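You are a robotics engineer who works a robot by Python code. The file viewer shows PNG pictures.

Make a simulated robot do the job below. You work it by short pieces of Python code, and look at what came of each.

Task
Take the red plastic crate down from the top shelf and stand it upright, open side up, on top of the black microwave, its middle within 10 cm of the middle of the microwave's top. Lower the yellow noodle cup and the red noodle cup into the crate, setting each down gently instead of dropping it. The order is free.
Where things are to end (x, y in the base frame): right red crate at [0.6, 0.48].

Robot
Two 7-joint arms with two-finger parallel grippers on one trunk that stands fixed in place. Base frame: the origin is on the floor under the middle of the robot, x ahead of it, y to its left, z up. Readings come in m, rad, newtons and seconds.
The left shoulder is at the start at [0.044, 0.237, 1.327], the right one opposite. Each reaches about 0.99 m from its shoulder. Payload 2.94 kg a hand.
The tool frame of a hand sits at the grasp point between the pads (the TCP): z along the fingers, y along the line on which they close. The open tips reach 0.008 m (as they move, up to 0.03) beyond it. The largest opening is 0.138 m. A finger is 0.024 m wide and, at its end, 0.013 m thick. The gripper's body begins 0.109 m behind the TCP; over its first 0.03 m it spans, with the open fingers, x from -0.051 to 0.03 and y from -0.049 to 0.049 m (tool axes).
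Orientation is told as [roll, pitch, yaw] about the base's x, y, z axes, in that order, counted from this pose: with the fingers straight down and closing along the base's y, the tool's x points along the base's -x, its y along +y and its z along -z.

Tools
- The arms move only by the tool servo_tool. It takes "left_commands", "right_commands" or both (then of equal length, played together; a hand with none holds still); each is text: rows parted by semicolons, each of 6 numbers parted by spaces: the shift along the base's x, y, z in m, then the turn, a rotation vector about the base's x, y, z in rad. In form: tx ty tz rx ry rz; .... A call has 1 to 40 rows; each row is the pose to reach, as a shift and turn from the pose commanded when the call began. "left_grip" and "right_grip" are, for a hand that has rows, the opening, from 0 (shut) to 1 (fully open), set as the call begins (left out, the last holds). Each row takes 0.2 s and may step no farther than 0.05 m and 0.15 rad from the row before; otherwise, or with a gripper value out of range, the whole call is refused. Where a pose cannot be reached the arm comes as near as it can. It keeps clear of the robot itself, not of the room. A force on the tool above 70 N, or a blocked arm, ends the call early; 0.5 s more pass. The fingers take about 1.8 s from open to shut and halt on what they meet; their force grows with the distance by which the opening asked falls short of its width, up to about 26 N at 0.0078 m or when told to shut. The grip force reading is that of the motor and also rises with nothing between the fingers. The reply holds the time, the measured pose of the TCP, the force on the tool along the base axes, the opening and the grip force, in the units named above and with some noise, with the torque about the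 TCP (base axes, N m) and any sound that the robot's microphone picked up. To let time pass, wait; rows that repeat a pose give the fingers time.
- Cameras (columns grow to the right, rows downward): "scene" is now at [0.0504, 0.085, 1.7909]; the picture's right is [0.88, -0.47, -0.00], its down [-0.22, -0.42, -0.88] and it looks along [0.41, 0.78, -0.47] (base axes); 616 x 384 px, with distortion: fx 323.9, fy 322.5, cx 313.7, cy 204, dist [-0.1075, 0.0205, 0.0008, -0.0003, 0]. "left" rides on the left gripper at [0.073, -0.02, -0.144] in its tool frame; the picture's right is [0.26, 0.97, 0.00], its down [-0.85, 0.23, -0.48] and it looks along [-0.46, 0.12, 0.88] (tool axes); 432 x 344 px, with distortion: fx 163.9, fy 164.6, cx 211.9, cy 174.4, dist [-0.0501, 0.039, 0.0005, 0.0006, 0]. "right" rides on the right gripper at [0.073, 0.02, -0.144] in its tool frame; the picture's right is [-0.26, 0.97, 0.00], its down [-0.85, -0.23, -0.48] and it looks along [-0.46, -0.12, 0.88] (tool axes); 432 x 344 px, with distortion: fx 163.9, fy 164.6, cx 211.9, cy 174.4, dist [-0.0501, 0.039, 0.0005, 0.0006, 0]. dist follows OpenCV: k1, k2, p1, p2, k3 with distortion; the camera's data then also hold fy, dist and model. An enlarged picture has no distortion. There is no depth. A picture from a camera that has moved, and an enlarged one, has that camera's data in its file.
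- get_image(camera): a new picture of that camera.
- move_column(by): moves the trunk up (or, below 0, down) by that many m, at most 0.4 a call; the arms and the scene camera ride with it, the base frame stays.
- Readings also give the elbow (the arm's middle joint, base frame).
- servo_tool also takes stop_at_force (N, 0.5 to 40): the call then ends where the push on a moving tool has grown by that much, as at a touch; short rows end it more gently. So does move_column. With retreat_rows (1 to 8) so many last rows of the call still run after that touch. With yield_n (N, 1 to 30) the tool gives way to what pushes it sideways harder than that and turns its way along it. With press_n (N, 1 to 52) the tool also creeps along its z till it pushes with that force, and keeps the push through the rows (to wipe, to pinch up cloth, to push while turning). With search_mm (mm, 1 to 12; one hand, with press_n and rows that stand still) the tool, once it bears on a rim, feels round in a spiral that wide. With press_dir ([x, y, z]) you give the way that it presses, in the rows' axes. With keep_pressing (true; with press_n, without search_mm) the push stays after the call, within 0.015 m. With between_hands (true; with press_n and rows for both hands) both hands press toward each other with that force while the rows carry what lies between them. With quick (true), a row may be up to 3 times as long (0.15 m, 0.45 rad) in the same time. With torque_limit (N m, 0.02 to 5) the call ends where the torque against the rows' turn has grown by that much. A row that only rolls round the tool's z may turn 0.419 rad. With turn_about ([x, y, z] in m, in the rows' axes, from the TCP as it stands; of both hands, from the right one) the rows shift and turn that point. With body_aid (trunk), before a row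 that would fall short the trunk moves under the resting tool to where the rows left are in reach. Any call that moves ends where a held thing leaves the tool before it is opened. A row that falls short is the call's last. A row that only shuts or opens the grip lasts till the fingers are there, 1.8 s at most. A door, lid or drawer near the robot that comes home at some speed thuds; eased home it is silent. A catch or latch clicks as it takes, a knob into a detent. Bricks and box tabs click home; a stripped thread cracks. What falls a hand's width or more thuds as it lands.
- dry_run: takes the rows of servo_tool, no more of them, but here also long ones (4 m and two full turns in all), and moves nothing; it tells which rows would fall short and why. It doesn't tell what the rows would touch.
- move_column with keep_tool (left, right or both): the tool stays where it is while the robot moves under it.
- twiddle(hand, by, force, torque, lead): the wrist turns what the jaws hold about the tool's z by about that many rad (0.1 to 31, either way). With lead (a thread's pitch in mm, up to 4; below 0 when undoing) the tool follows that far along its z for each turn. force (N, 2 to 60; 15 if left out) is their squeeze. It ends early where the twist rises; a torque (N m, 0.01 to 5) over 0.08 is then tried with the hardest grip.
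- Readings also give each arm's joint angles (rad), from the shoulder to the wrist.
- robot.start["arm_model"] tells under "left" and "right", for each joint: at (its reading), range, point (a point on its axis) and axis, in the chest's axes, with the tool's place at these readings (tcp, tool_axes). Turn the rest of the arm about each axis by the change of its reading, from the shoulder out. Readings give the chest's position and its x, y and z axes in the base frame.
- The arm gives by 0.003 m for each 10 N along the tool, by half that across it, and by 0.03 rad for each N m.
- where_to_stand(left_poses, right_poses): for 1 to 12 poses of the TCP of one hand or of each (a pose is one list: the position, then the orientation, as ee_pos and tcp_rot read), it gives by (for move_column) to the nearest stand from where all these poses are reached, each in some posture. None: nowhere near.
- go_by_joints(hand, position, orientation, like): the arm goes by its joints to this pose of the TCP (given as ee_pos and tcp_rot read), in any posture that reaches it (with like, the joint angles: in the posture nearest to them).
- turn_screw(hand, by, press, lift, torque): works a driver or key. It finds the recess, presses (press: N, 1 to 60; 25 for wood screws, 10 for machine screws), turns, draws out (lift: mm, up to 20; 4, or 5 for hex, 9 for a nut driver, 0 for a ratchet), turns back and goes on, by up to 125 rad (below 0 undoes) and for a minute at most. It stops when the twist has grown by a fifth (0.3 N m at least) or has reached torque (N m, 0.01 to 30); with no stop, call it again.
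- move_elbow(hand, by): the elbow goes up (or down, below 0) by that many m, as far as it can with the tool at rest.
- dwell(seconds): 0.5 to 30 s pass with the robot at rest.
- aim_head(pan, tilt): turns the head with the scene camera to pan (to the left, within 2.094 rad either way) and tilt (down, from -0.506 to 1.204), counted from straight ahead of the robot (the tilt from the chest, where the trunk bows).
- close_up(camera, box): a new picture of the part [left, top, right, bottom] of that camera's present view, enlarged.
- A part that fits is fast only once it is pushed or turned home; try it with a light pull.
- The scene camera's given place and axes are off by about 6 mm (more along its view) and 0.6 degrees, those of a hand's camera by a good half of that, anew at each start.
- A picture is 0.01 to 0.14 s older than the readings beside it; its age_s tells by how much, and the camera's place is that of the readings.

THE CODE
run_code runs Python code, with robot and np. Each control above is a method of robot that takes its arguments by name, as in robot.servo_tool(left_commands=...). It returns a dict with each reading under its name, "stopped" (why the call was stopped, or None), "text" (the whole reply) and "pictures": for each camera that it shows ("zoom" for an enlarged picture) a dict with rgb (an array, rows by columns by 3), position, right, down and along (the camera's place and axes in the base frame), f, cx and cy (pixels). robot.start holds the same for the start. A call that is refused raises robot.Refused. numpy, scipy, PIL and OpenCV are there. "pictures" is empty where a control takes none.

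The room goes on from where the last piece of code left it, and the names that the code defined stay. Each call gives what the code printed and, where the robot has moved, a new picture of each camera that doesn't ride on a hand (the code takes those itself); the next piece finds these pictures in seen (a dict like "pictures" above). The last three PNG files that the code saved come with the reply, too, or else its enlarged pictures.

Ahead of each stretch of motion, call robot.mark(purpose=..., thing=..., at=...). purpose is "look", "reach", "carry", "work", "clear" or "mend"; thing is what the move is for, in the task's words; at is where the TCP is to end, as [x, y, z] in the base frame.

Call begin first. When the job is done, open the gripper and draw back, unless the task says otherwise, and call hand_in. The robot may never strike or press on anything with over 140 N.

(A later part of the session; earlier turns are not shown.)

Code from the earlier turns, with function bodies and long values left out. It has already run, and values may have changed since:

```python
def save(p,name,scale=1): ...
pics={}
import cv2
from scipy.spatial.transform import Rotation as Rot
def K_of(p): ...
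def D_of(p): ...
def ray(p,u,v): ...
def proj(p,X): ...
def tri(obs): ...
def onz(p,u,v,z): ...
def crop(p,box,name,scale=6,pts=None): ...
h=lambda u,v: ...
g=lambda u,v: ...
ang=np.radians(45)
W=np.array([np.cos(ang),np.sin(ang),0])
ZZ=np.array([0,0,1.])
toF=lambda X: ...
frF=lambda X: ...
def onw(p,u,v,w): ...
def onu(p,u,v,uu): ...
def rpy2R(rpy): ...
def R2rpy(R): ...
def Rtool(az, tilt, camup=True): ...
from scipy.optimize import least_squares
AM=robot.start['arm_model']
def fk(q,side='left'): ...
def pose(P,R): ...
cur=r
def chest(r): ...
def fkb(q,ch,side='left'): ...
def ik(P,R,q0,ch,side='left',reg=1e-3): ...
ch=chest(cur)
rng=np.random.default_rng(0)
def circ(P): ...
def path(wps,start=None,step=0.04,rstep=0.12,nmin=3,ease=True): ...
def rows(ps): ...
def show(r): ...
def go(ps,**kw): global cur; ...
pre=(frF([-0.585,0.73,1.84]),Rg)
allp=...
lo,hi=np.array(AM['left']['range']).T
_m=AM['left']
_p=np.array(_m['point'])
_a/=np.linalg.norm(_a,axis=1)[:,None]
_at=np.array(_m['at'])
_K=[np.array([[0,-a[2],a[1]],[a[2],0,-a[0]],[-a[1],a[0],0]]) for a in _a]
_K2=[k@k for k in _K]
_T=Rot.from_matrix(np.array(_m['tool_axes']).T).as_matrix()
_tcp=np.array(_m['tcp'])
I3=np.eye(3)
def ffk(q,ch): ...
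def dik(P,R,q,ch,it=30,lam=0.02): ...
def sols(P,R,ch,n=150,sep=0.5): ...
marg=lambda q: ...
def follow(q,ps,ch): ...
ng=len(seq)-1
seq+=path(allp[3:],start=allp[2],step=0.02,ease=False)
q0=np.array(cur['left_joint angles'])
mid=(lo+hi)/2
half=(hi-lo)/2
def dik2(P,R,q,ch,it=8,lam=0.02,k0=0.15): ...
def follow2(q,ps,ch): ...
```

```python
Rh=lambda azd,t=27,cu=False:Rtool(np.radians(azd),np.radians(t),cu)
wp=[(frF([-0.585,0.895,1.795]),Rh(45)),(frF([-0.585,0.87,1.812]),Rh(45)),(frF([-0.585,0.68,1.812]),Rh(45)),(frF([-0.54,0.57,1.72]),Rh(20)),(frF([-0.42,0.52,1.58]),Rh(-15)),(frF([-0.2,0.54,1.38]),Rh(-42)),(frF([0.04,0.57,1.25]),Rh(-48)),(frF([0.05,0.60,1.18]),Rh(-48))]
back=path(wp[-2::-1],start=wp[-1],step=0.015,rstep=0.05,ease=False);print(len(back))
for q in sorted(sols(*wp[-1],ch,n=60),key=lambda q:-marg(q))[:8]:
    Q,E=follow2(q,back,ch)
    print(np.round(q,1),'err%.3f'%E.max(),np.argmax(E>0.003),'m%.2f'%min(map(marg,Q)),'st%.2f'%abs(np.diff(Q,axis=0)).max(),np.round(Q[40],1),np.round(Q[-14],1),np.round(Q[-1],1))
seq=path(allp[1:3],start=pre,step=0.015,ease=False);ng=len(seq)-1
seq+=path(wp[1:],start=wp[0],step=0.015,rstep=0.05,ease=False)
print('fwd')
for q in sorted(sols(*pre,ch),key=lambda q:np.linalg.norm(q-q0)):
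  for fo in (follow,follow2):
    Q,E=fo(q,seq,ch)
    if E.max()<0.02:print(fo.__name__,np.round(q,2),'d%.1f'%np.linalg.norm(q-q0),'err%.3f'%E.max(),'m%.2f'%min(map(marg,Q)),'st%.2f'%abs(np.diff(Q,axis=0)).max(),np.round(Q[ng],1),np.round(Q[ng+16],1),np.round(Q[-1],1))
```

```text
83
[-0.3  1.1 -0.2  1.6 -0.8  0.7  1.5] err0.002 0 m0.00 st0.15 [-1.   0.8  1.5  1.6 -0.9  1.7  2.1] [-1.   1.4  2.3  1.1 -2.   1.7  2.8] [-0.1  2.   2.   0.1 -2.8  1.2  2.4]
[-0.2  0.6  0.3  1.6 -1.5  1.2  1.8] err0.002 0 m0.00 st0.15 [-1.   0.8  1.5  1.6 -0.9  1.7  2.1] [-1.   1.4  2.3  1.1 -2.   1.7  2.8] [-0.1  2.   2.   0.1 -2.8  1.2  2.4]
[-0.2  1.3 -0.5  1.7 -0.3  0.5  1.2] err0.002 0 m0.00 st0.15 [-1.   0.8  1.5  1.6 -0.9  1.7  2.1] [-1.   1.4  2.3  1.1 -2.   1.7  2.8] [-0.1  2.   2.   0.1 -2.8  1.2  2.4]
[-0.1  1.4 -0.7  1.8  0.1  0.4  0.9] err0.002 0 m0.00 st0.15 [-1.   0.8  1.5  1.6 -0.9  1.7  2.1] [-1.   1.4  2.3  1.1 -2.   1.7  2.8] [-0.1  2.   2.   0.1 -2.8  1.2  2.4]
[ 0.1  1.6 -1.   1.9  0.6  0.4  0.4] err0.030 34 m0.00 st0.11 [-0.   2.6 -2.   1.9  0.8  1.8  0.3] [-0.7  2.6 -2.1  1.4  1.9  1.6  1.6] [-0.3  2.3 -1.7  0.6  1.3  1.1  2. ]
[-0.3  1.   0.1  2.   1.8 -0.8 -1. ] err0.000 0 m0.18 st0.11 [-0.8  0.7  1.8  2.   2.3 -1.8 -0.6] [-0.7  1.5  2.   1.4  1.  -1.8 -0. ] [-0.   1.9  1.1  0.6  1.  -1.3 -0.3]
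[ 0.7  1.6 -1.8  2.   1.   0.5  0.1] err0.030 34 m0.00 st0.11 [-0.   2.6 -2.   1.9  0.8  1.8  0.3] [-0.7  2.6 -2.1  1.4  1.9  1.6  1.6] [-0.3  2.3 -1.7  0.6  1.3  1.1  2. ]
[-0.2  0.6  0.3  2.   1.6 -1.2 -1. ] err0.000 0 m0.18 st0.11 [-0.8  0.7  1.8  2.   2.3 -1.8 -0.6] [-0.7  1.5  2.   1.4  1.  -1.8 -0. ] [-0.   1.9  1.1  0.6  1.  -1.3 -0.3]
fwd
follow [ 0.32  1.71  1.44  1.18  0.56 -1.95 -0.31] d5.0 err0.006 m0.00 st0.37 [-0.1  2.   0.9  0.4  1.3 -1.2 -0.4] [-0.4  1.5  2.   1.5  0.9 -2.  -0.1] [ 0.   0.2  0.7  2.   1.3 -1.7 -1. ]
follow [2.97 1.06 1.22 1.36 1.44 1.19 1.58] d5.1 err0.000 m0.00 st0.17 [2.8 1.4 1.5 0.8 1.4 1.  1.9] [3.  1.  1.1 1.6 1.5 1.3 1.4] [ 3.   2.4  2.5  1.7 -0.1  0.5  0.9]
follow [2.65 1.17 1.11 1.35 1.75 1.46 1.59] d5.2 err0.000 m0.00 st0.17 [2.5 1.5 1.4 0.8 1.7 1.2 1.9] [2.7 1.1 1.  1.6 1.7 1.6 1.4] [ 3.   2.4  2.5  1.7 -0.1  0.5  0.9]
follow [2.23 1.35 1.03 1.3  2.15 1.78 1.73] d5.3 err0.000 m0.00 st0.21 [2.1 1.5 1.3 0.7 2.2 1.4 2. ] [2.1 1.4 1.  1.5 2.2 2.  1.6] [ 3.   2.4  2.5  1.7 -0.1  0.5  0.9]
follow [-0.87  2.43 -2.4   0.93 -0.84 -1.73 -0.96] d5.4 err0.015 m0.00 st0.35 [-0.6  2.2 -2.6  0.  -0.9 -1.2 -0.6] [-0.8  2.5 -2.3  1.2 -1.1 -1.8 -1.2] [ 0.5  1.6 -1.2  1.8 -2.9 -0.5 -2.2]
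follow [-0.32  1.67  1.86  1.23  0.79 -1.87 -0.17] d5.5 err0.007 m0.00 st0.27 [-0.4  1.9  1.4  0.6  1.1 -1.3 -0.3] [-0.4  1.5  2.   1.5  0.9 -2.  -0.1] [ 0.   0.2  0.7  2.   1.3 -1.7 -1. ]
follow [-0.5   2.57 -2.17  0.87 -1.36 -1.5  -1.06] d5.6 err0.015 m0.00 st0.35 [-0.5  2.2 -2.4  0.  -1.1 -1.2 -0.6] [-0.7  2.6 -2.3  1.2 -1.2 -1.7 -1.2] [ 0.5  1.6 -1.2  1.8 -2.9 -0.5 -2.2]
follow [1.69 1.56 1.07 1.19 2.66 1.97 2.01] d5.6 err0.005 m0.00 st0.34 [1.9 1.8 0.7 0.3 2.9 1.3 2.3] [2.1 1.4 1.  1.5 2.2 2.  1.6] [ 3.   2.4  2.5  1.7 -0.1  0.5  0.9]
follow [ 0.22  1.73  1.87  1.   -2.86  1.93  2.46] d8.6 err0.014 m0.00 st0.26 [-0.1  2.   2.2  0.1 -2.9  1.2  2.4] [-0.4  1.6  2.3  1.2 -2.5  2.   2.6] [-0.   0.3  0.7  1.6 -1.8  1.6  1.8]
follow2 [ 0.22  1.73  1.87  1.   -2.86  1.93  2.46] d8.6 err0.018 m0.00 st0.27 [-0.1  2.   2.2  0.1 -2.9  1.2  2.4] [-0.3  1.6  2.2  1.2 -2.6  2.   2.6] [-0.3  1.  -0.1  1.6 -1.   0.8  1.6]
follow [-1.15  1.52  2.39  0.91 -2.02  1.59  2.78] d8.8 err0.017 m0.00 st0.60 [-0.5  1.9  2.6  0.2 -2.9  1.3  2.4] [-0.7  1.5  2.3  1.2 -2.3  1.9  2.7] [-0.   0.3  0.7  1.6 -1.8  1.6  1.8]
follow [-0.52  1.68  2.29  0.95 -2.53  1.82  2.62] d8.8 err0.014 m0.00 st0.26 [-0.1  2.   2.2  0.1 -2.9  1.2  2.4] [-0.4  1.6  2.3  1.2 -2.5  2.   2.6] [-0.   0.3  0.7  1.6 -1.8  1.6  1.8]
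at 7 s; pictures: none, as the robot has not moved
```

```python
Rc=Rh(42,68)
wc=[(frF([0.0,0.60,1.27]),Rh(-48)),(frF([0.0,0.70,1.42]),Rh(0,50)),(frF([0.05,0.90,1.49]),Rc),(frF([0.05,0.95,1.40]),Rc),(frF([0.05,0.92,1.43]),Rc),(frF([0.08,0.77,1.42]),Rc),(frF([0.08,0.77,1.13]),Rc),(frF([0.08,0.73,1.3]),Rc),(frF([-0.05,0.85,1.5]),Rc),(frF([-0.07,0.98,1.40]),Rc),(frF([-0.05,0.9,1.43]),Rc),(frF([0.08,0.67,1.33]),Rc),(frF([0.08,0.67,1.13]),Rc)]
sq=path(wc,start=wp[-1],step=0.015,rstep=0.05,ease=False);print(len(sq))
for q in sorted(sols(*wp[-1],ch,n=80),key=lambda q:-marg(q))[:14]:
  for fo in (follow,follow2):
    Q,E=fo(q,sq,ch)
    print(np.round(q,1),'err%.3f'%E.max(),np.argmax(E>0.003),'m%.2f'%min(map(marg,Q)),'st%.2f'%abs(np.diff(Q,axis=0)).max(),np.round(Q[48],1),np.round(Q[-1],1))
qA,e=dik(*pre,np.array([-0.6,1.62,2.0,1.25,0.9,-1.8,-0.1]),ch);print(qA,e)
for t in np.linspace(0,1,11):
    p,R,pts,_=ffk(q0+(qA-q0)*t,ch);print(round(t,1),toF(p),toF(pts[5]),toF(pts[3]))
```

```text
165
[-0.2  0.7  0.2  1.6 -1.4  1.1  1.8] err0.258 27 m0.00 st0.66 [ 1.5  1.   0.1  0.  -2.9  1.4  3. ] [ 1.   0.7  0.4  0.  -2.9  1.3  3. ]
[-0.2  0.7  0.2  1.6 -1.4  1.1  1.8] err0.300 20 m0.00 st0.35 [ 1.   0.8  0.4  0.9 -2.9  1.8  3. ] [ 0.2  0.   0.5  2.  -2.9  1.8  3. ]
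[-0.3  1.  -0.1  1.6 -1.   0.8  1.6] err0.116 21 m0.00 st1.32 [-1.1  2.6  0.2  0.9 -0.1  0.8  3. ] [-1.2  2.6  0.2  2.   0.1 -0.3  3. ]
[-0.3  1.  -0.1  1.6 -1.   0.8  1.6] err0.222 20 m0.00 st0.51 [-1.1  2.6 -0.2  0.9  0.2  0.8  3. ] [-1.2  2.6  0.4  1.9  0.8 -0.5  2.5]
[-0.2  1.4 -0.6  1.8 -0.   0.4  0.9] err0.116 21 m0.00 st1.32 [-1.1  2.6  0.2  0.9 -0.1  0.8  3. ] [-1.2  2.6  0.2  2.   0.1 -0.3  3. ]
[-0.2  1.4 -0.6  1.8 -0.   0.4  0.9] err0.231 14 m0.00 st0.37 [-1.1  2.6 -0.2  0.9  0.2  0.8  3. ] [-1.2  2.6  0.4  1.9  0.8 -0.5  2.5]
[-0.1  0.4  0.5  1.6 -1.7  1.4  1.8] err0.258 27 m0.00 st0.66 [ 1.5  1.   0.1  0.  -2.9  1.4  3. ] [ 1.   0.7  0.4  0.  -2.9  1.3  3. ]
[-0.1  0.4  0.5  1.6 -1.7  1.4  1.8] err0.300 20 m0.00 st0.28 [ 1.   0.8  0.4  0.9 -2.9  1.8  3. ] [ 0.2  0.   0.5  2.  -2.9  1.8  3. ]
[-0.3  1.1  0.   2.   1.9 -0.7 -1.1] err0.102 44 m0.00 st0.20 [-1.2  2.6  0.8  1.2  2.  -0.9  0.9] [-1.2  2.6  0.4  2.1  0.8 -0.5  2.4]
[-0.3  1.1  0.   2.   1.9 -0.7 -1.1] err0.000 0 m0.13 st0.21 [ 1.3  1.3 -1.1  1.2  1.3 -1.4  0.9] [ 0.7  1.2 -1.2  2.   0.8 -1.3  1.8]
[-0.2  1.3 -0.2  1.9  2.3 -0.5 -1.3] err0.102 44 m0.00 st0.27 [-1.2  2.6  0.8  1.2  2.  -0.9  0.9] [-1.2  2.6  0.4  2.1  0.8 -0.5  2.4]
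[-0.2  1.3 -0.2  1.9  2.3 -0.5 -1.3] err0.000 0 m0.13 st0.21 [ 1.3  1.3 -1.1  1.2  1.3 -1.4  0.9] [ 0.7  1.2 -1.2  2.   0.8 -1.3  1.8]
[ 0.8  1.6 -1.9  2.   1.   0.6  0.1] err0.000 0 m0.11 st0.09 [ 1.3  1.3 -1.1  1.2  1.3 -1.5  0.9] [ 0.7  1.3 -1.3  2.   0.8 -1.3  1.9]
[ 0.8  1.6 -1.9  2.   1.   0.6  0.1] err0.001 0 m0.10 st0.24 [ 1.3  1.3 -1.2  1.2  1.4 -1.4  0.9] [ 0.7  1.2 -1.2  2.   0.8 -1.3  1.8]
[-0.3  0.6  0.3  2.   1.6 -1.1 -1. ] err0.000 0 m0.08 st0.10 [ 1.1  1.1 -0.6  1.1  1.  -1.7  0.8] [ 0.3  1.  -0.7  2.   0.6 -1.6  1.5]
[-0.3  0.6  0.3  2.   1.6 -1.1 -1. ] err0.000 0 m0.13 st0.21 [ 1.3  1.3 -1.1  1.2  1.3 -1.4  0.9] [ 0.7  1.2 -1.2  2.   0.8 -1.3  1.8]
[ 0.   0.2  0.7  2.   1.2 -1.7 -1.1] err0.000 0 m0.00 st0.10 [ 1.   1.  -0.3  1.1  0.7 -1.8  0.7] [ 0.3  0.9 -0.6  2.   0.5 -1.6  1.5]
[ 0.   0.2  0.7  2.   1.2 -1.7 -1.1] err0.000 0 m0.13 st0.21 [ 1.3  1.3 -1.1  1.2  1.3 -1.4  0.9] [ 0.7  1.2 -1.2  2.   0.8 -1.3  1.8]
[ 0.8  1.6 -1.6  1.7 -2.6 -0.6 -2.4] err0.180 24 m0.00 st1.15 [-0.9  2.6  0.1  1.2 -2.9 -0.5 -0.3] [-1.2  2.6  0.5  1.8 -1.6  0.5 -1.5]
[ 0.8  1.6 -1.6  1.7 -2.6 -0.6 -2.4] err0.350 23 m0.00 st0.55 [-1.1  2.6 -0.1  1.  -2.9 -0.7  0.4] [-1.2  2.6  0.3  1.6 -1.7  0.3 -1.1]
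[ 0.1  0.1  0.9  1.6 -2.   1.8  1.7] err0.258 27 m0.00 st0.66 [ 1.5  1.   0.1  0.  -2.9  1.4  3. ] [ 1.   0.7  0.4  0.  -2.9  1.3  3. ]
[ 0.1  0.1  0.9  1.6 -2.   1.8  1.7] err0.300 20 m0.00 st0.20 [ 1.   0.8  0.4  0.9 -2.9  1.8  3. ] [ 0.2  0.   0.5  2.  -2.9  1.8  3. ]
[ 1.4  1.4 -2.5  1.6 -2.1 -0.8 -2.8] err0.180 8 m0.00 st1.15 [-0.9  2.6  0.1  1.2 -2.9 -0.5 -0.3] [-1.2  2.6  0.5  1.8 -1.6  0.5 -1.5]
[ 1.4  1.4 -2.5  1.6 -2.1 -0.8 -2.8] err0.350 8 m0.00 st0.55 [-1.1  2.6 -0.1  1.  -2.9 -0.7  0.4] [-1.2  2.6  0.3  1.6 -1.7  0.3 -1.1]
[ 0.5  1.6 -1.2  1.8 -2.8 -0.5 -2.3] err0.180 24 m0.00 st1.15 [-0.9  2.6  0.1  1.2 -2.9 -0.5 -0.3] [-1.2  2.6  0.5  1.8 -1.6  0.5 -1.5]
[ 0.5  1.6 -1.2  1.8 -2.8 -0.5 -2.3] err0.350 23 m0.00 st0.55 [-1.1  2.6 -0.1  1.  -2.9 -0.7  0.4] [-1.2  2.6  0.3  1.6 -1.7  0.3 -1.1]
[-0.   1.5 -0.5  1.9  2.9 -0.4 -1.7] err0.102 44 m0.00 st0.29 [-1.2  2.6  0.8  1.2  2.  -0.9  0.9] [-1.2  2.6  0.4  2.1  0.8 -0.5  2.4]
[-0.   1.5 -0.5  1.9  2.9 -0.4 -1.7] err0.204 12 m0.00 st0.28 [-1.2  2.6  0.8  0.9  2.1 -1.   0.8] [-1.2  2.6  0.4  1.9  0.8 -0.5  2.5]
[-0.5943  1.6301  2.0073  1.2559  0.9119 -1.8092 -0.0997] 1.1965686925133857e-06
0.0 [0.216  0.5678 1.8251] [0.216  0.5677 2.0822] [-0.0206  0.3661  1.9087]
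0.1 [0.2572 0.5975 1.7114] [0.2577 0.6515 1.9627] [-0.008   0.4483  1.8387]
0.2 [0.2657 0.6278 1.6253] [0.2447 0.7257 1.862 ] [-0.0233  0.513   1.7581]
0.3 [0.2407 0.6746 1.5633] [0.1788 0.7974 1.7804] [-0.0648  0.5563  1.6766]
0.4 [0.1754 0.7393 1.5182] [0.0625 0.8579 1.7164] [-0.1279  0.5755  1.6042]
0.5 [0.0642 0.8081 1.4889] [-0.0933  0.8883  1.6756] [-0.2046  0.5709  1.5504]
0.6 [-0.0873  0.8595  1.4846] [-0.2654  0.873   1.6695] [-0.2847  0.5463  1.522 ]
0.7 [-0.2575  0.8757  1.5189] [-0.4213  0.81    1.7057] [-0.3574  0.5088  1.5213]
0.8 [-0.414  0.852  1.598] [-0.5321  0.7127  1.7789] [-0.4137  0.4675  1.5453]
0.9 [-0.5273  0.7977  1.7128] [-0.5842  0.6027  1.8704] [-0.4484  0.4314  1.5864]
1.0 [-0.585  0.73   1.84 ] [-0.585   0.501   1.9567] [-0.4609  0.4072  1.6344]
at 7 s; pictures: none, as the robot has not moved
```

```python
CW,CD,CH=0.232,0.185,0.172
def crate_pts_tool(Pg,Rg,FR):
    C=np.array([frF([FR[0]-a*CW,FR[1]+b*CD,FR[2]-c*CH]) for a in (0,1) for b in (0,1) for c in (0,1)])
    return (C-Pg)@Rg
CT=crate_pts_tool(*wp[0],[-0.582,0.845,1.804]);upT=wp[0][1].T@ZZ
def opt(qs,goal,qg,N=12,held=False,wmax=0.79,tiltw=2.0,mg=0.15):
    def per(q):
        p,R,pts,ax=ffk(q,ch)
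        o=[np.maximum(0,mg-np.minimum(q-lo,hi-q))*5,[20*max(0,pts[5]@W-0.68),20*max(0,p@W-0.74)]]
        if held:
            C=p+CT@R.T
            o+=[20*np.maximum(0,C@W-wmax),20*np.maximum(0,1.08-C[:,2]),tiltw*(R@upT)[:2]]
        return np.concatenate(o)
    def f(x):
        Q=np.vstack([qs,x.reshape(N,7)]);p,R,_,_=ffk(Q[-1],ch)
        return np.concatenate([np.diff(Q,axis=0).ravel(),np.diff(Q,2,axis=0).ravel()]+[per(q) for q in Q[1:]]+[100*(p-goal[0]),30*cv2.Rodrigues(R@goal[1].T)[0][:,0]])
    x0=np.array([qs+(qg-qs)*t for t in np.linspace(0,1,N+1)[1:]]).ravel()
    s=least_squares(f,x0,max_nfev=40)
    return np.vstack([qs,s.x.reshape(N,7)]),s.cost
def desc(Q):
    for q in Q:
        p,R,pts,_=ffk(q,ch);z=R[:,2]
        print(np.round(q,2),np.round(toF(p),3),'az%.0f tilt%.0f roll%.0f'%(np.degrees(np.arctan2(z[1],z[0])),np.degrees(-np.arcsin(z[2])),np.degrees(np.arcsin(R[2,1]))),'wr',np.round(toF(pts[5]),2),'el',np.round(toF(pts[3]),2))
Qa,c=opt(q0,pre,np.array([1.8,2.41,-0.92,1.32,1.43,-1.46,0.01]));print(c);desc(Qa)
qo,e=dik(*wp[2],Qa[-1],ch)
Qc,c=opt(qo,wp[-2],np.array([0.8,1.6,-1.9,2.0,1.0,0.6,0.1]),held=True,wmax=0.81);print(c);desc(Qc)
```

```text
0.32211500154669964
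[ 2.56  0.71 -2.28  0.72  2.65 -2.01  0.34] [0.216 0.568 1.825] az65 tiltnan roll0 wr [0.22 0.57 2.08] el [-0.02  0.37  1.91]
[ 2.58  0.82 -2.19  0.78  2.5  -1.87  0.3 ] [0.209 0.61  1.853] az-10 tilt78 roll-2 wr [0.16 0.58 2.1 ] el [-0.06  0.38  1.91]
[ 2.6   0.94 -2.09  0.84  2.35 -1.82  0.26] [0.176 0.64  1.883] az-7 tilt71 roll-1 wr [0.11 0.59 2.13] el [-0.1   0.39  1.91]
[ 2.63  1.06 -2.    0.89  2.2  -1.81  0.22] [0.132 0.665 1.911] az-3 tilt65 roll1 wr [0.05 0.59 2.14] el [-0.14  0.41  1.91]
[ 2.65  1.17 -1.9   0.95  2.05 -1.81  0.17] [0.081 0.686 1.938] az1 tilt59 roll3 wr [-0.01  0.59  2.16] el [-0.19  0.42  1.9 ]
[ 2.68  1.29 -1.8   1.    1.9  -1.82  0.13] [0.022 0.704 1.963] az4 tilt53 roll6 wr [-0.08  0.59  2.17] el [-0.23  0.42  1.88]
[ 2.7   1.41 -1.71  1.06  1.75 -1.82  0.09] [-0.044  0.719  1.985] az8 tilt46 roll8 wr [-0.15  0.58  2.17] el [-0.26  0.43  1.86]
[ 2.72  1.52 -1.61  1.12  1.6  -1.83  0.04] [-0.117  0.73   2.001] az11 tilt40 roll9 wr [-0.23  0.57  2.17] el [-0.3   0.43  1.84]
[ 2.75  1.64 -1.52  1.17  1.45 -1.84  0.  ] [-0.199  0.737  2.009] az16 tilt33 roll10 wr [-0.3   0.55  2.15] el [-0.34  0.44  1.81]
[ 2.76  1.76 -1.43  1.22  1.3  -1.85 -0.04] [-0.288  0.74   2.004] az21 tilt28 roll9 wr [-0.38  0.53  2.12] el [-0.37  0.44  1.78]
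[ 2.77  1.89 -1.35  1.27  1.15 -1.86 -0.08] [-0.384  0.74   1.978] az28 tilt24 roll6 wr [-0.45  0.52  2.08] el [-0.39  0.44  1.74]
[ 2.76  2.03 -1.28  1.29  1.   -1.85 -0.13] [-0.485  0.741  1.921] az36 tilt24 roll3 wr [-0.52  0.51  2.02] el [-0.42  0.43  1.69]
[ 2.74  2.18 -1.24  1.3   0.85 -1.84 -0.17] [-0.585  0.73   1.84 ] az45 tilt27 roll-0 wr [-0.58  0.5   1.96] el [-0.44  0.42  1.64]
1.0469095175333776
[ 2.77  2.29 -1.2   1.51  0.87 -1.96 -0.14] [-0.585  0.68   1.812] az45 tilt27 roll0 wr [-0.58  0.45  1.93] el [-0.45  0.41  1.6 ]
[ 2.57  2.39 -1.17  1.68  1.04 -1.88  0.05] [-0.553  0.674  1.81 ] az46 tilt26 roll-0 wr [-0.55  0.44  1.92] el [-0.47  0.38  1.58]
[ 2.43  2.42 -1.13  1.85  1.23 -1.86  0.24] [-0.476  0.66   1.821] az42 tilt26 roll-0 wr [-0.49  0.43  1.93] el [-0.48  0.36  1.58]
[ 2.34  2.42 -1.07  2.03  1.44 -1.85  0.43] [-0.381  0.635  1.827] az34 tilt27 roll-0 wr [-0.42  0.41  1.94] el [-0.49  0.35  1.59]
[ 2.29  2.38 -1.01  2.19  1.65 -1.78  0.6 ] [-0.27   0.603  1.827] az24 tilt27 roll-0 wr [-0.35  0.39  1.94] el [-0.48  0.35  1.61]
[ 2.24  2.28 -0.99  2.31  1.81 -1.62  0.72] [-0.141  0.569  1.823] az10 tilt27 roll0 wr [-0.27  0.38  1.94] el [-0.47  0.37  1.64]
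[ 2.16  2.14 -1.04  2.36  1.86 -1.35  0.74] [-0.01   0.547  1.811] az-6 tilt27 roll0 wr [-0.19  0.4   1.93] el [-0.45  0.4   1.68]
[ 2.03  2.   -1.14  2.37  1.8  -1.05  0.69] [0.101 0.545 1.778] az-19 tilt27 roll0 wr [-0.11  0.45  1.89] el [-0.41  0.43  1.71]
[ 1.87  1.89 -1.28  2.37  1.68 -0.75  0.59] [0.186 0.555 1.708] az-30 tilt27 roll0 wr [-0.04  0.5   1.83] el [-0.38  0.46  1.72]
[ 1.67  1.81 -1.44  2.37  1.51 -0.44  0.48] [0.229 0.568 1.602] az-39 tilt27 roll0 wr [0.   0.54 1.72] el [-0.35  0.49  1.71]
[ 1.46  1.78 -1.62  2.35  1.32 -0.14  0.35] [0.218 0.58  1.476] az-44 tilt27 roll-0 wr [-0.01  0.58  1.59] el [-0.35  0.5   1.68]
[ 1.24  1.79 -1.81  2.3   1.13  0.16  0.23] [0.155 0.58  1.351] az-48 tilt27 roll-0 wr [-0.07  0.59  1.47] el [-0.36  0.5   1.66]
[ 1.01  1.83 -2.    2.2   0.95  0.48  0.11] [0.04 0.57 1.25] az-48 tilt27 roll0 wr [-0.19  0.58  1.37] el [-0.38  0.48  1.65]
at 7 s; pictures: none, as the robot has not moved
```

```python
carry=[(frF([-0.585,0.68,1.815]),Rh(45)),(frF([-0.38,0.625,1.825]),Rh(32)),(frF([-0.14,0.565,1.82]),Rh(8)),(frF([0.10,0.54,1.77]),Rh(-20)),(frF([0.22,0.56,1.60]),Rh(-39)),(frF([0.16,0.57,1.36]),Rh(-47)),(frF([0.06,0.58,1.24]),Rh(-48)),(frF([0.05,0.60,1.18]),Rh(-48))]
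cands={}
for zt in (1.87,1.92,1.97):
    a=[(frF([0.1,0.68,1.825+(zt-1.825)*0.55]),Rh(5,58)),(frF([-0.22,0.735,zt]),Rh(20,30)),pre]
    ps=path(a,step=0.045,rstep=0.135);cands[zt]=ps
    Q,E=follow(q0,path(a,step=0.015,rstep=0.05),ch);print(zt,len(ps),E.max(),Q[-1],min(map(marg,Q[5:])))
    print(robot.dry_run(left_commands=rows(ps+allp[1:4]+carry))['text'])
```

```text
1.87 22 0.13524012441092984 [ 2.9671  1.5119 -2.5656  0.0349  1.7045 -1.4454 -0.5039] 0.0
every row is in reach
1.92 22 0.10936356492728223 [ 2.9671  1.5119 -2.5656  0.0349  1.7045 -1.4454 -0.5039] 0.0
every row is in reach
1.97 23 9.529075702042286e-05 [ 2.9623  2.1555 -1.3766  1.2924  0.7492 -1.8768 -0.2168] 0.0
every row is in reach
at 7 s; pictures: scene
```

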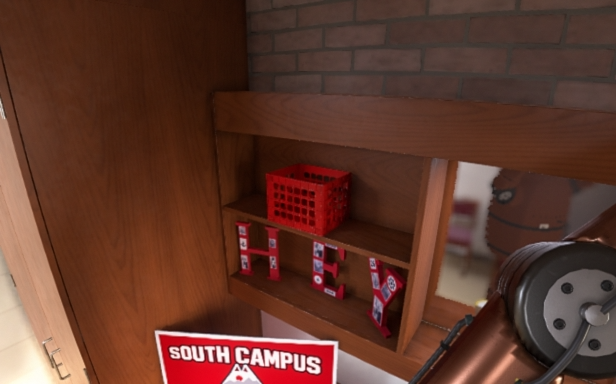

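```python
robot.mark(purpose='reach',thing='red plastic crate',at=list(map(float,pre[0])))
r=go(cands[1.92],left_grip=0.33)
pics['l4']=robot.get_image(camera='left')['pictures']['left'];save(pics['l4'],'a.png',2)
def zoom(cam,X,hw,hh=None):
    p=robot.get_image(camera=cam)['pictures'][cam];H,Wd=p['rgb'].shape[:2];hh=hh or hw*H/Wd
    u,v=proj(p,X)[0];u=np.clip(u,hw,Wd-hw);v=np.clip(v,hh,H-hh)
    return robot.close_up(camera=cam,box=[int(u-hw),int(v-hh),int(u+hw),int(v+hh)])['pictures']['zoom']
pics['l4z']=zoom('left',frF([-0.66,0.86,1.75]),90);save(pics['l4z'],'b.png',3)
pics['s4z']=zoom('scene',frF([-0.64,0.82,1.76]),85);save(pics['s4z'],'c.png',2)
st={'4':r}
```

```text
stopped None | F [-0.5865  0.7316  1.8392] rot [-0.002, -1.1, 0.781] | force [-0.6364 -0.9192 -0.2   ] tq [ 0.0212 -0.0071  0.05  ] | w 0.0457 0.0
 q [2.501, 2.213, -1.117, 1.309, 0.972, -1.782, -0.124] elbow [-0.4528  0.4002  1.6401] chest [-0.0014, 0.0006, 1.5629] t 12.3
at 12 s; pictures: scene, a.png, b.png, c.png
```

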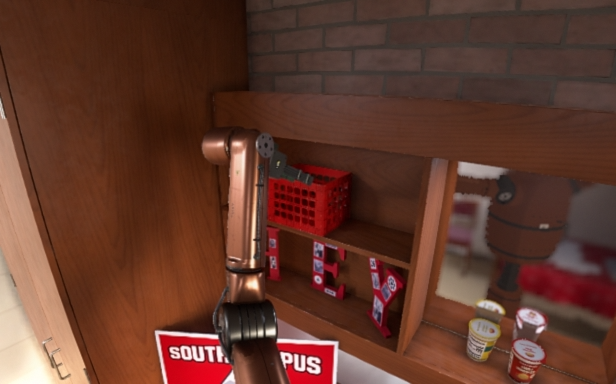

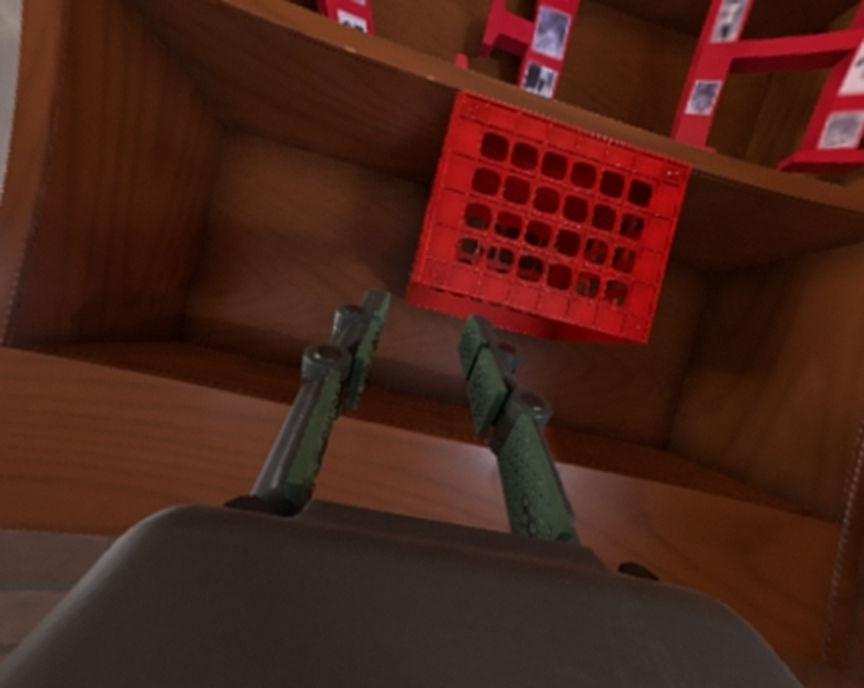

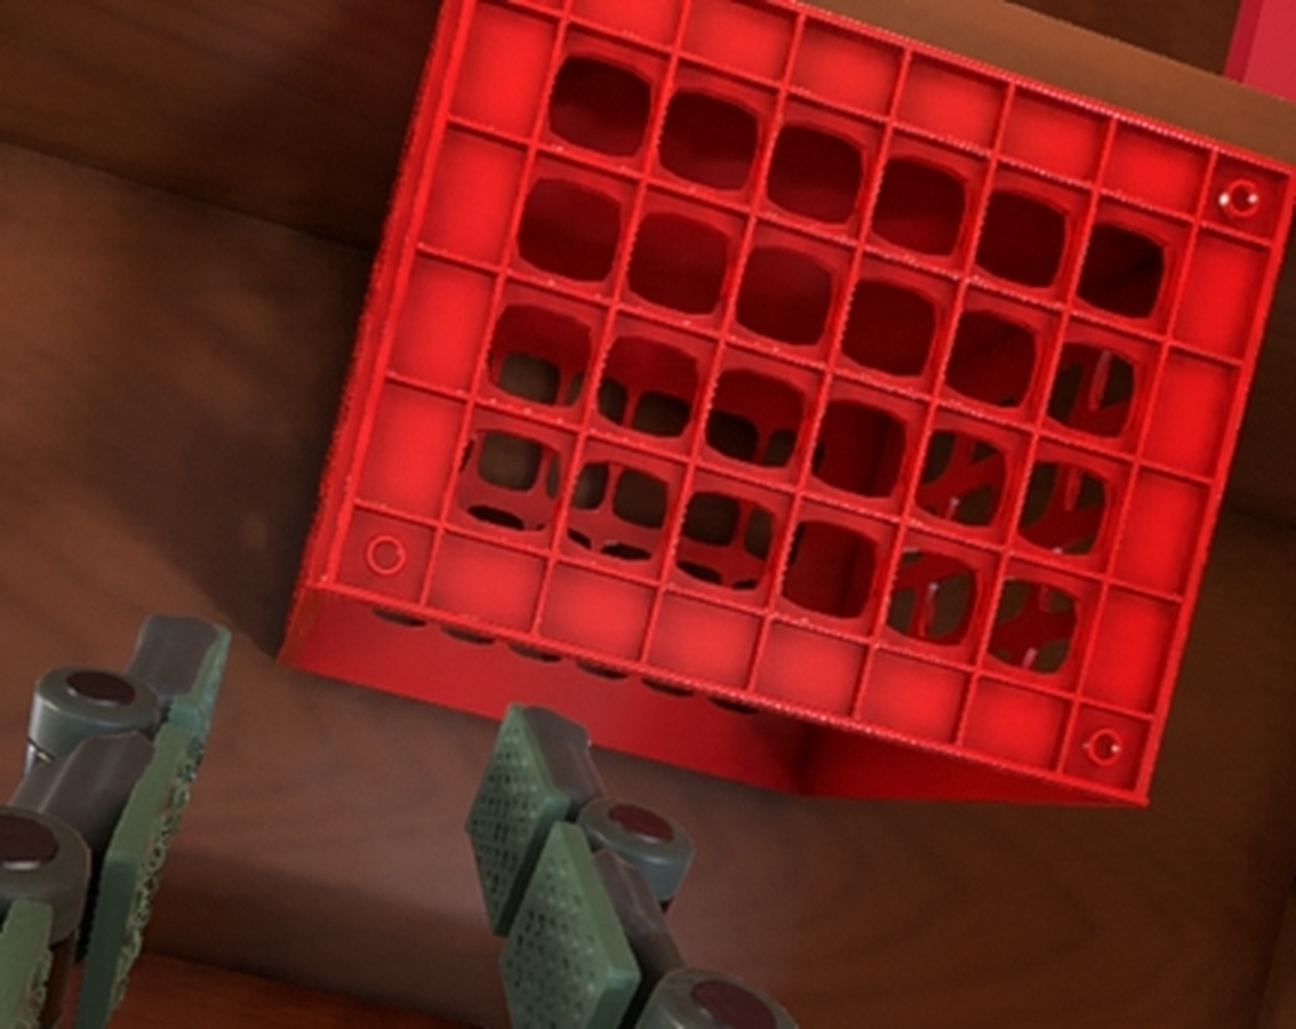

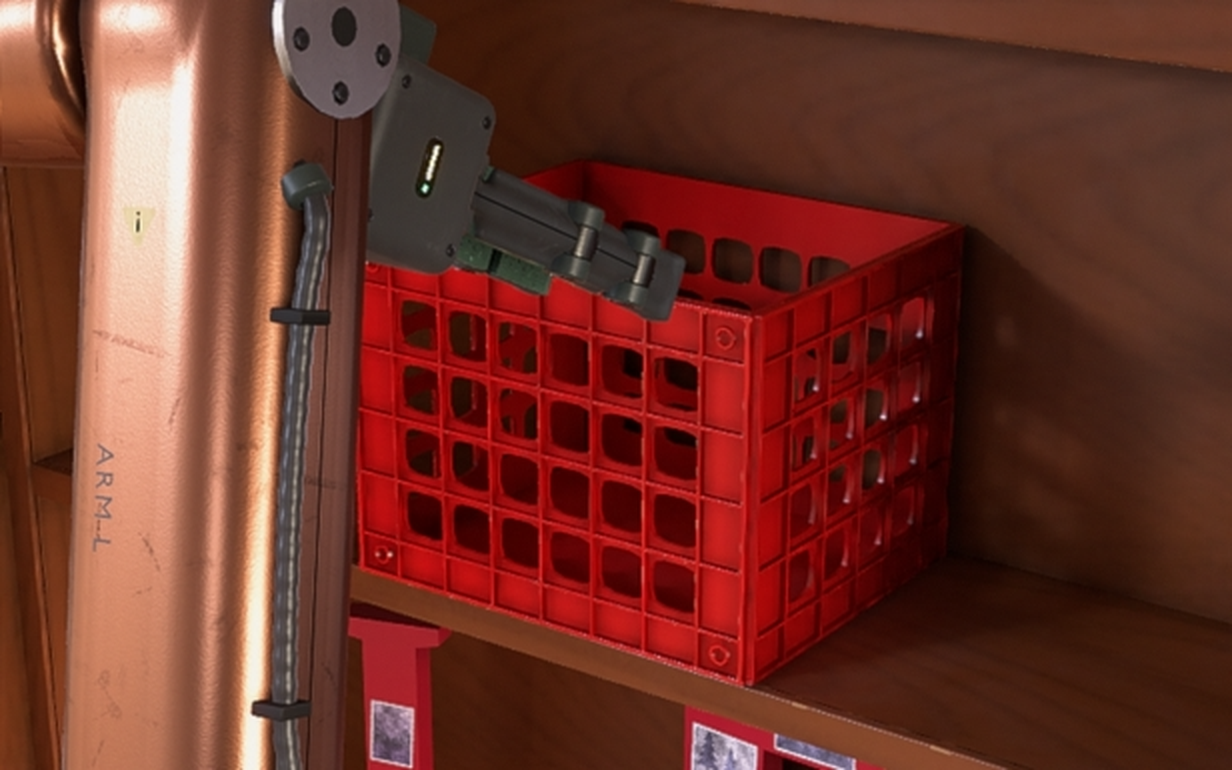

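```python
k3=lambda u,v:((u+.5)/3-.5,(v+.5)/3-.5)
L4,L4Z,S4Z=pics['l4'],pics['l4z'],pics['s4z']
pics['s4c']=robot.close_up(camera='scene',box=[445,305,570,384])['pictures']['zoom'];save(pics['s4c'],'a.png',2)
pics['l4y']=robot.close_up(camera='left',box=[150,5,370,180])['pictures']['zoom'];save(pics['l4y'],'b.png',3)
pics['l4f']=robot.close_up(camera='left',box=[120,130,300,275])['pictures']['zoom'];save(pics['l4f'],'c.png',3)
OB={
'ringTL':[('s0z',g(213,172)),('s3z',h(309,316)),('l4z',k3(1103,747))],
'ringTR':[('s0z',g(516,178)),('s3z',h(683,395)),('l4z',k3(385,555))],
'ringBL':[('s0z',g(283,448)),('s3z',h(321,626)),('l4z',k3(1239,199))],
'BRt':[('s0z',g(720,158)),('s3z',h(938,277)),('l4z',k3(277,660))],
'FLt':[('s0z',g(187,149)),('s3z',h(281,284)),('l4z',k3(1148,805))],
'FRt':[('s0z',g(541,153)),('s3z',h(722,375)),('l4z',k3(303,583))],
'FRb':[('s0z',g(589,489)),('s3z',h(710,765)),('l4',h(458,90))],
'BLt':[('s3z',h(533,207)),('l4z',k3(806,795))],
}
for n,o in OB.items():
    X,e=tri([(pics[k],*uv) for k,uv in o]);print(n,toF(X),e)
```

```text
ringTL [-0.7624  0.8075  1.794 ] [0.001, 0.0079, 0.0089]
ringTR [-0.5908  0.8307  1.7882] [0.0045, 0.0023, 0.0058]
ringBL [-0.7707  0.815   1.6527] [0.0024, 0.0053, 0.0067]
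BRt [-0.5786  1.0156  1.7979] [0.0057, 0.0031, 0.0078]
FLt [-0.7834  0.8144  1.8037] [0.0024, 0.008, 0.01]
FRt [-0.5744  0.8333  1.799 ] [0.005, 0.002, 0.0063]
FRb [-0.5761  0.8306  1.6347] [0.0004, 0.0018, 0.0016]
BLt [-0.806   1.0182  1.7958] [0.0074, 0.0074]
at 12 s; pictures: a.png, b.png, c.png
```

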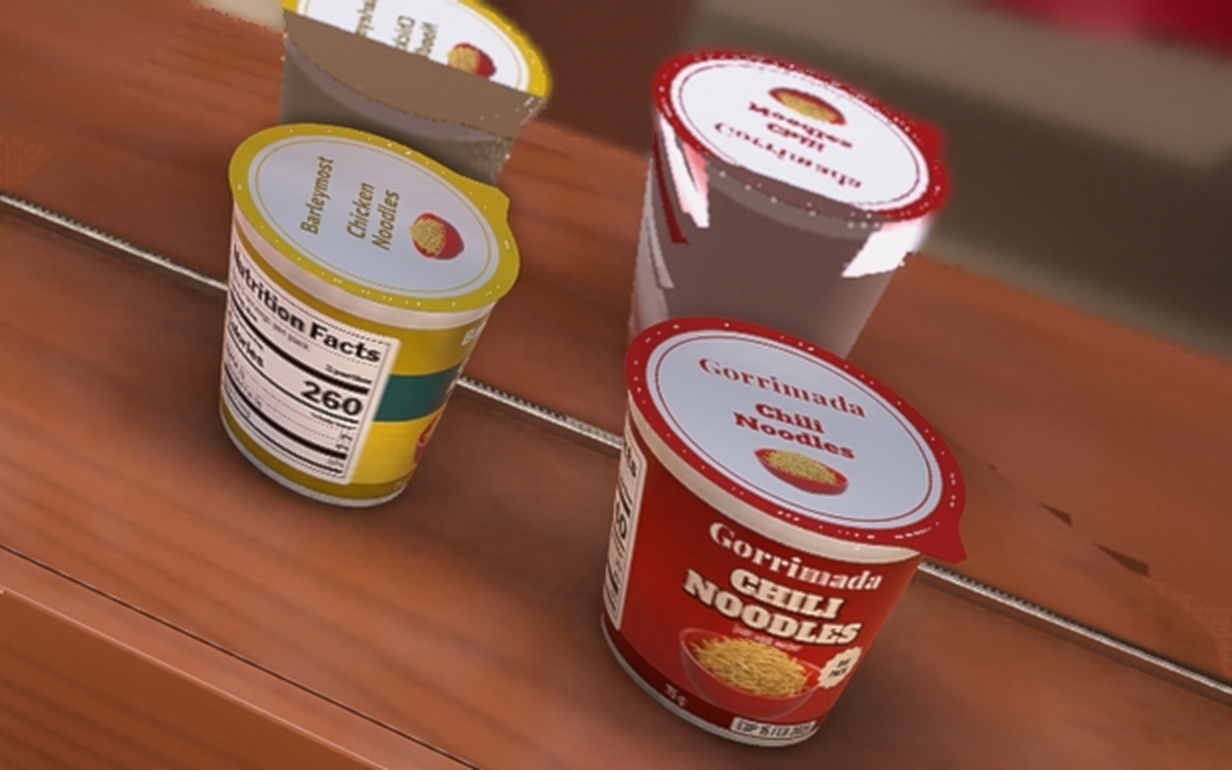

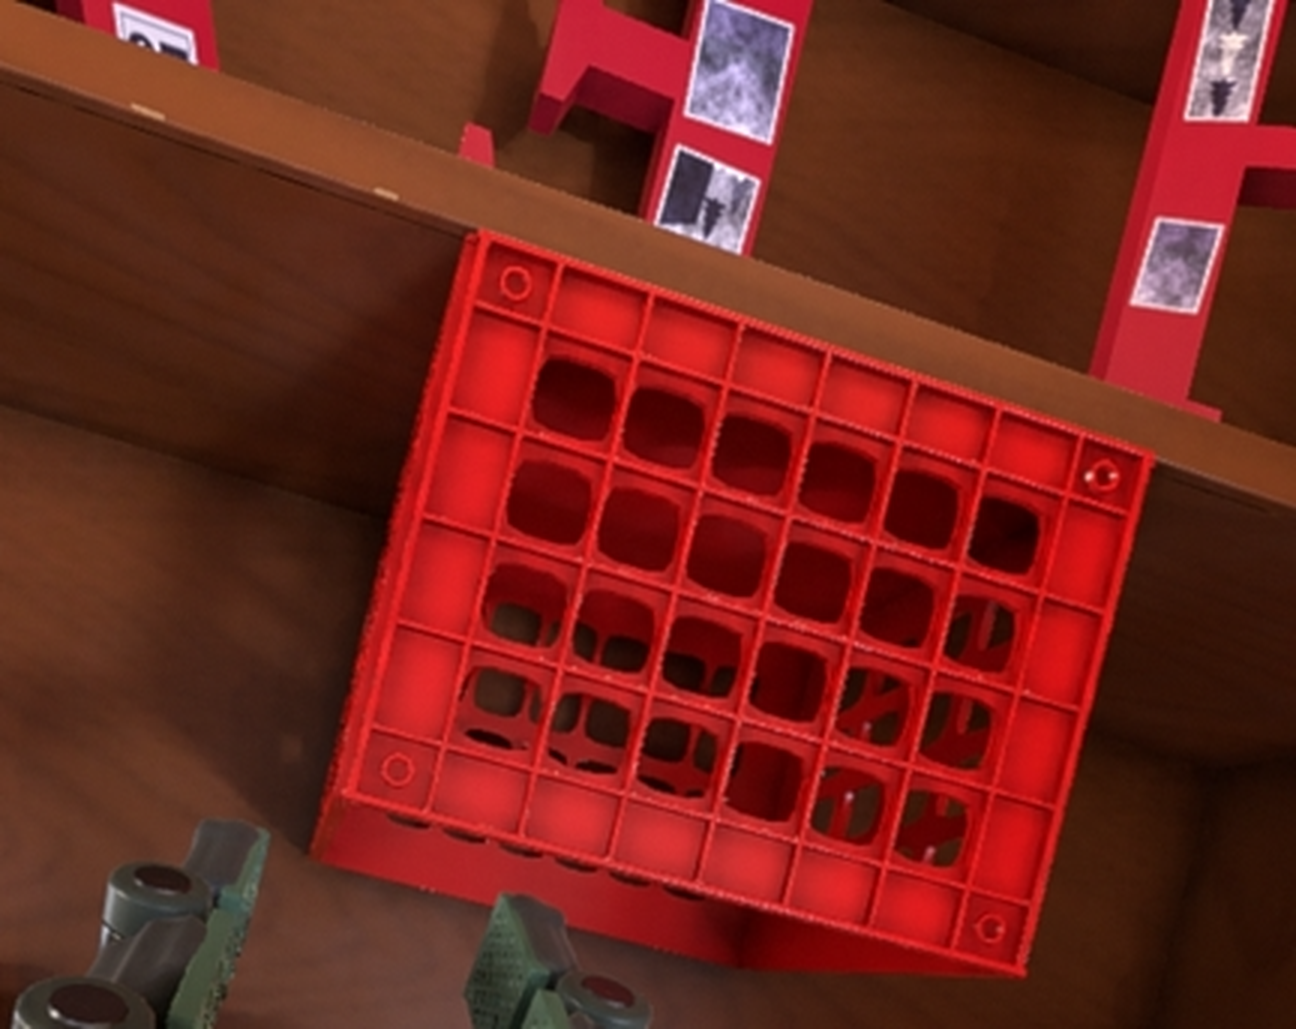

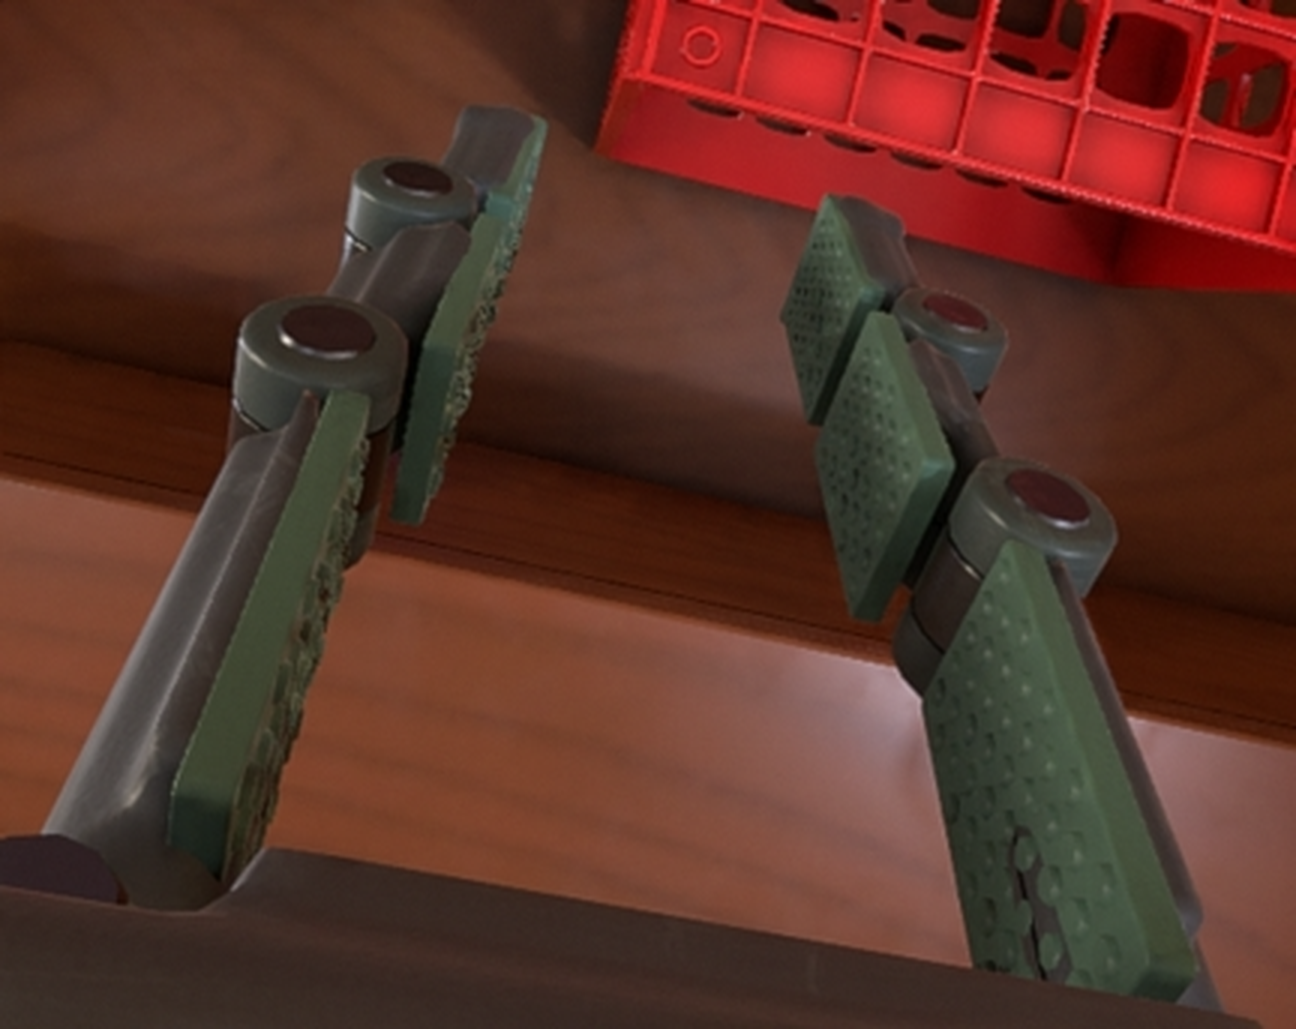

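```python
OB['ringBR']=[('s0z',g(564,467)),('s3z',h(677,733)),('l4y',k3(516,283))]
OB['FRb']=[('s0z',g(589,489)),('s3z',h(710,765)),('l4y',k3(470,230))]
OB['FLb']=[('s0z',g(269,465)),('s3z',h(296,640)),('l4y',k3(1155,452))]
OB['chipU']=[('s4z',h(954,754)),('l4y',k3(148,111))]
OB['ybowl']=[('l0z',g(439,259)),('l2z',h(542,371)),('s4c',h(437,236))]
OB['ytab']=[('l0z',g(411,307)),('l2z',h(519,460)),('s4c',h(505,194))]
OB['rbowl']=[('s1z',g(520,236)),('l2z',h(257,399)),('s4c',h(801,471))]
OB['rtab']=[('s1z',g(610,226)),('s4c',h(962,560))]
OB['chip']=[('s1z',g(466,539)),('l2z',h(188,98)),('l0z',g(186,63)),('l0mw',h(712,601)),('l2mw',h(585,476))]
OB['rbig']=[('s1z',g(588,333)),('l2z',h(142,348)),('s4c',h(839,663))]
OB['mFR']=[('l0mw',h(129,335)),('l2mw',h(137,288)),('r0',h(607,207)),('r2',h(549,195))]
OB['mFL']=[('l0mw',h(681,46)),('l2mw',h(580,52))]
OB['mBR']=[('l0mw',h(290,649)),('r2',h(642,275)),('r0',h(731,315)),('s0',h(985,627)),('s1',h(497,742))]
OB['div']=[('s0',h(1048,520)),('s1',h(499,624)),('l2mw',h(266,636))]
camk={'s':0,'l':1,'r':2}
def corr(p,e):
    M=np.stack([p['right'],p['down'],p['along']],1);q=dict(p);M2=M@cv2.Rodrigues(np.array(e[3:]))[0]
    q['position']=p['position']+M@e[:3];q['right'],q['down'],q['along']=M2.T;return q
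def tool(r): return np.array(r['left_ee_pos']),rpy2R(r['left_tcp_rot'])
P4,R4=tool(st['4'])
# tool y here points to -u (left finger = +y); (sx,sy) signs
FO={'k1':[('l4f',k3(417,177),1,-1),('l4f',k3(953,311),1,1),('s4z',h(650,238),-1,-1)],
    'k2':[('l4f',k3(328,330),1,-1),('l4f',k3(1048,497),1,1),('s4z',h(590,209),-1,-1)],
    'tip':[('l4f',k3(547,120),1,-1),('l4f',k3(826,196),1,1),('l4f',k3(780,318),-1,1)]}
F0={'k1':[0.014,0.035,0.0],'k2':[0.014,0.035,-0.035],'tip':[0.012,0.0228,0.028]}
def BA():
    global E,PT
    names=list(OB);X0=[tri([(pics[k],*uv) for k,uv in OB[n]])[0] for n in names]
    def f(x):
        E=x[:18].reshape(3,6);X=x[27:].reshape(-1,3);Ff=x[18:27].reshape(3,3);cp={}
        def C(k):
            if k not in cp:cp[k]=corr(pics[k],E[camk[k[0]]])
            return cp[k]
        sg=lambda k:np.hypot(0.7,pics[k]['f']*0.0012)
        o=[E[0]/[.005,.005,.008,.008,.008,.008],E[1]/[.003,.003,.005,.005,.005,.005],E[2]/[.003,.003,.005,.005,.005,.005]]
        for n,Xi in zip(names,X):
            for k,uv in OB[n]:o.append((proj(C(k),Xi)[0]-uv)/sg(k))
        for n,Fi in zip(FO,Ff):
            for k,uv,sx,sy in FO[n]:o.append((proj(C(k),P4+R4@(Fi*[sx,sy,1]))[0]-uv)/sg(k))
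        o.append((Ff[2,:2]-[0.012,0.0228])/0.0007)
        return np.concatenate(o)
    s=least_squares(f,np.r_[np.zeros(18),np.ravel(list(F0.values())),np.ravel(X0)],loss='soft_l1',x_scale=0.005)
    E=s.x[:18].reshape(3,6);PT=dict(zip(names,s.x[27:].reshape(-1,3)));print('cost',s.cost,len(s.fun),'\n',E,'\n',s.x[18:27].reshape(3,3))
    for n in names:print(n,toF(PT[n]),[round(float(np.linalg.norm(proj(corr(pics[k],E[camk[k[0]]]),PT[n])[0]-uv)),1) for k,uv in OB[n]])
print(toF(R4[:,1]))
BA()
cp=lambda k:corr(pics[k],E[camk[k[0]]])
```

```text
[-1.      0.0062 -0.0009]
cost 16.702658167583778 166 
 [[-0.0014  0.0011  0.0103 -0.007   0.0125 -0.0077]
 [ 0.0016 -0.0016 -0.002  -0.0001 -0.0051 -0.0021]
 [ 0.0006 -0.0005 -0.0063  0.0006  0.0055  0.0011]] 
 [[ 0.0117  0.0376 -0.0045]
 [ 0.0119  0.0385 -0.0464]
 [ 0.0119  0.0231  0.028 ]]
ringTL [-0.7871  0.8461  1.7764] [0.5, 0.7, 0.2]
ringTR [-0.5933  0.8516  1.7757] [0.5, 0.7, 0.1]
ringBL [-0.7899  0.8496  1.6279] [1.4, 1.1, 0.5]
BRt [-0.5781  1.0355  1.7867] [0.3, 1.2, 0.4]
FLt [-0.8074  0.851   1.7871] [0.6, 0.9, 0.1]
FRt [-0.5754  0.8518  1.7874] [0.5, 0.5, 0.1]
FRb [-0.5769  0.8507  1.6176] [1.4, 0.4, 0.3]
BLt [-0.8109  1.039   1.7858] [0.2, 0.1]
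ringBR [-0.5935  0.8513  1.6277] [0.5, 0.6, 0.1]
FLb [-0.8037  0.8475  1.617 ] [0.2, 1.1, 0.1]
chipU [-0.4787  0.8586  1.6094] [1.5, 0.3]
ybowl [-0.05    0.9889  1.394 ] [0.6, 0.7, 1.5]
ytab [-0.0319  1.03    1.3931] [0.2, 0.9, 1.1]
rbowl [0.0589 0.9426 1.3942] [0.1, 1.0, 1.2]
rtab [0.1005 0.9302 1.3941] [0.1, 0.1]
chip [0.0181 0.8524 1.2883] [0.9, 0.9, 0.6, 0.7, 0.6]
rbig [0.0836 0.939  1.3301] [0.6, 0.2, 0.6]
mFR [0.2944 0.5589 1.0426] [0.5, 0.2, 0.6, 0.2]
mFL [-0.1637  0.5899  1.0285] [0.0, 0.1]
mBR [0.317  0.9075 1.0412] [0.8, 0.9, 0.3, 0.6, 0.6]
div [0.316  0.8545 1.2909] [0.7, 1.1, 1.2]
at 12 s; pictures: none, as the robot has not moved
```

```python
print('fascia',onw(cp('s3z'),*h(340,0),0.853),onw(cp('s3z'),*h(1231,115),0.853),onw(cp('l4'),*h(0,347),0.853),onw(cp('l4'),*h(836,520),0.853))
ch=chest(cur);qn=np.array(cur['left_joint angles'])
sh=ffk(qn,ch)[2][1]
for t,wT in [(27,0.91),(27,0.925),(28,0.92),(30,0.905),(30,0.915),(32,0.905),(33,0.90),(35,0.895)]:
    tr=np.radians(t);zT=1.787+(0.017-(wT-0.858)*np.sin(tr))/np.cos(tr)
    R=Rh(45.7,t);G=frF([-0.580,wT,zT])
    a=path([(G-0.06*R[:,2]+[0,0,0.012],R),(G,R)],step=0.025)
    b=[(G+frF([0,-0.004,0.010]),R),(G+frF([0,-0.02,0.018]),R),(frF([-0.58,0.68,zT+0.03]),R)]
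    d=robot.dry_run(left_commands=rows(a+b+[(P,Rot.from_rotvec(Rr[:,1]*np.radians(t-27)).as_matrix()@Rr) for P,Rr in carry[1:]]))['text']
    print(t,wT,round(zT,4),'depth',round(1.787-(zT-0.03*np.sin(tr)-0.012*np.cos(tr)),4),'wrist',round(np.linalg.norm(G-0.257*R[:,2]-sh),4),len(a),d)
```

```text
fascia [-0.77    0.853   1.9147] [-0.378   0.853   1.9143] [-0.2869  0.853   1.9152] [-1.044   0.853   1.9116]
27 0.91 1.7796 depth 0.0317 wrist 0.717 10 every row is in reach
27 0.925 1.7719 depth 0.0394 wrist 0.7243 11 every row is in reach
28 0.92 1.7733 depth 0.0384 wrist 0.7244 11 every row is in reach
30 0.905 1.7795 depth 0.0329 wrist 0.7229 10 every row is in reach
30 0.915 1.7737 depth 0.0387 wrist 0.7274 11 every row is in reach
32 0.905 1.7777 depth 0.0354 wrist 0.7286 10 every row is in reach
33 0.9 1.78 depth 0.0334 wrist 0.7295 10 every row is in reach
35 0.895 1.7818 depth 0.0322 wrist 0.7337 10 every row is in reach
at 12 s; pictures: scene
```

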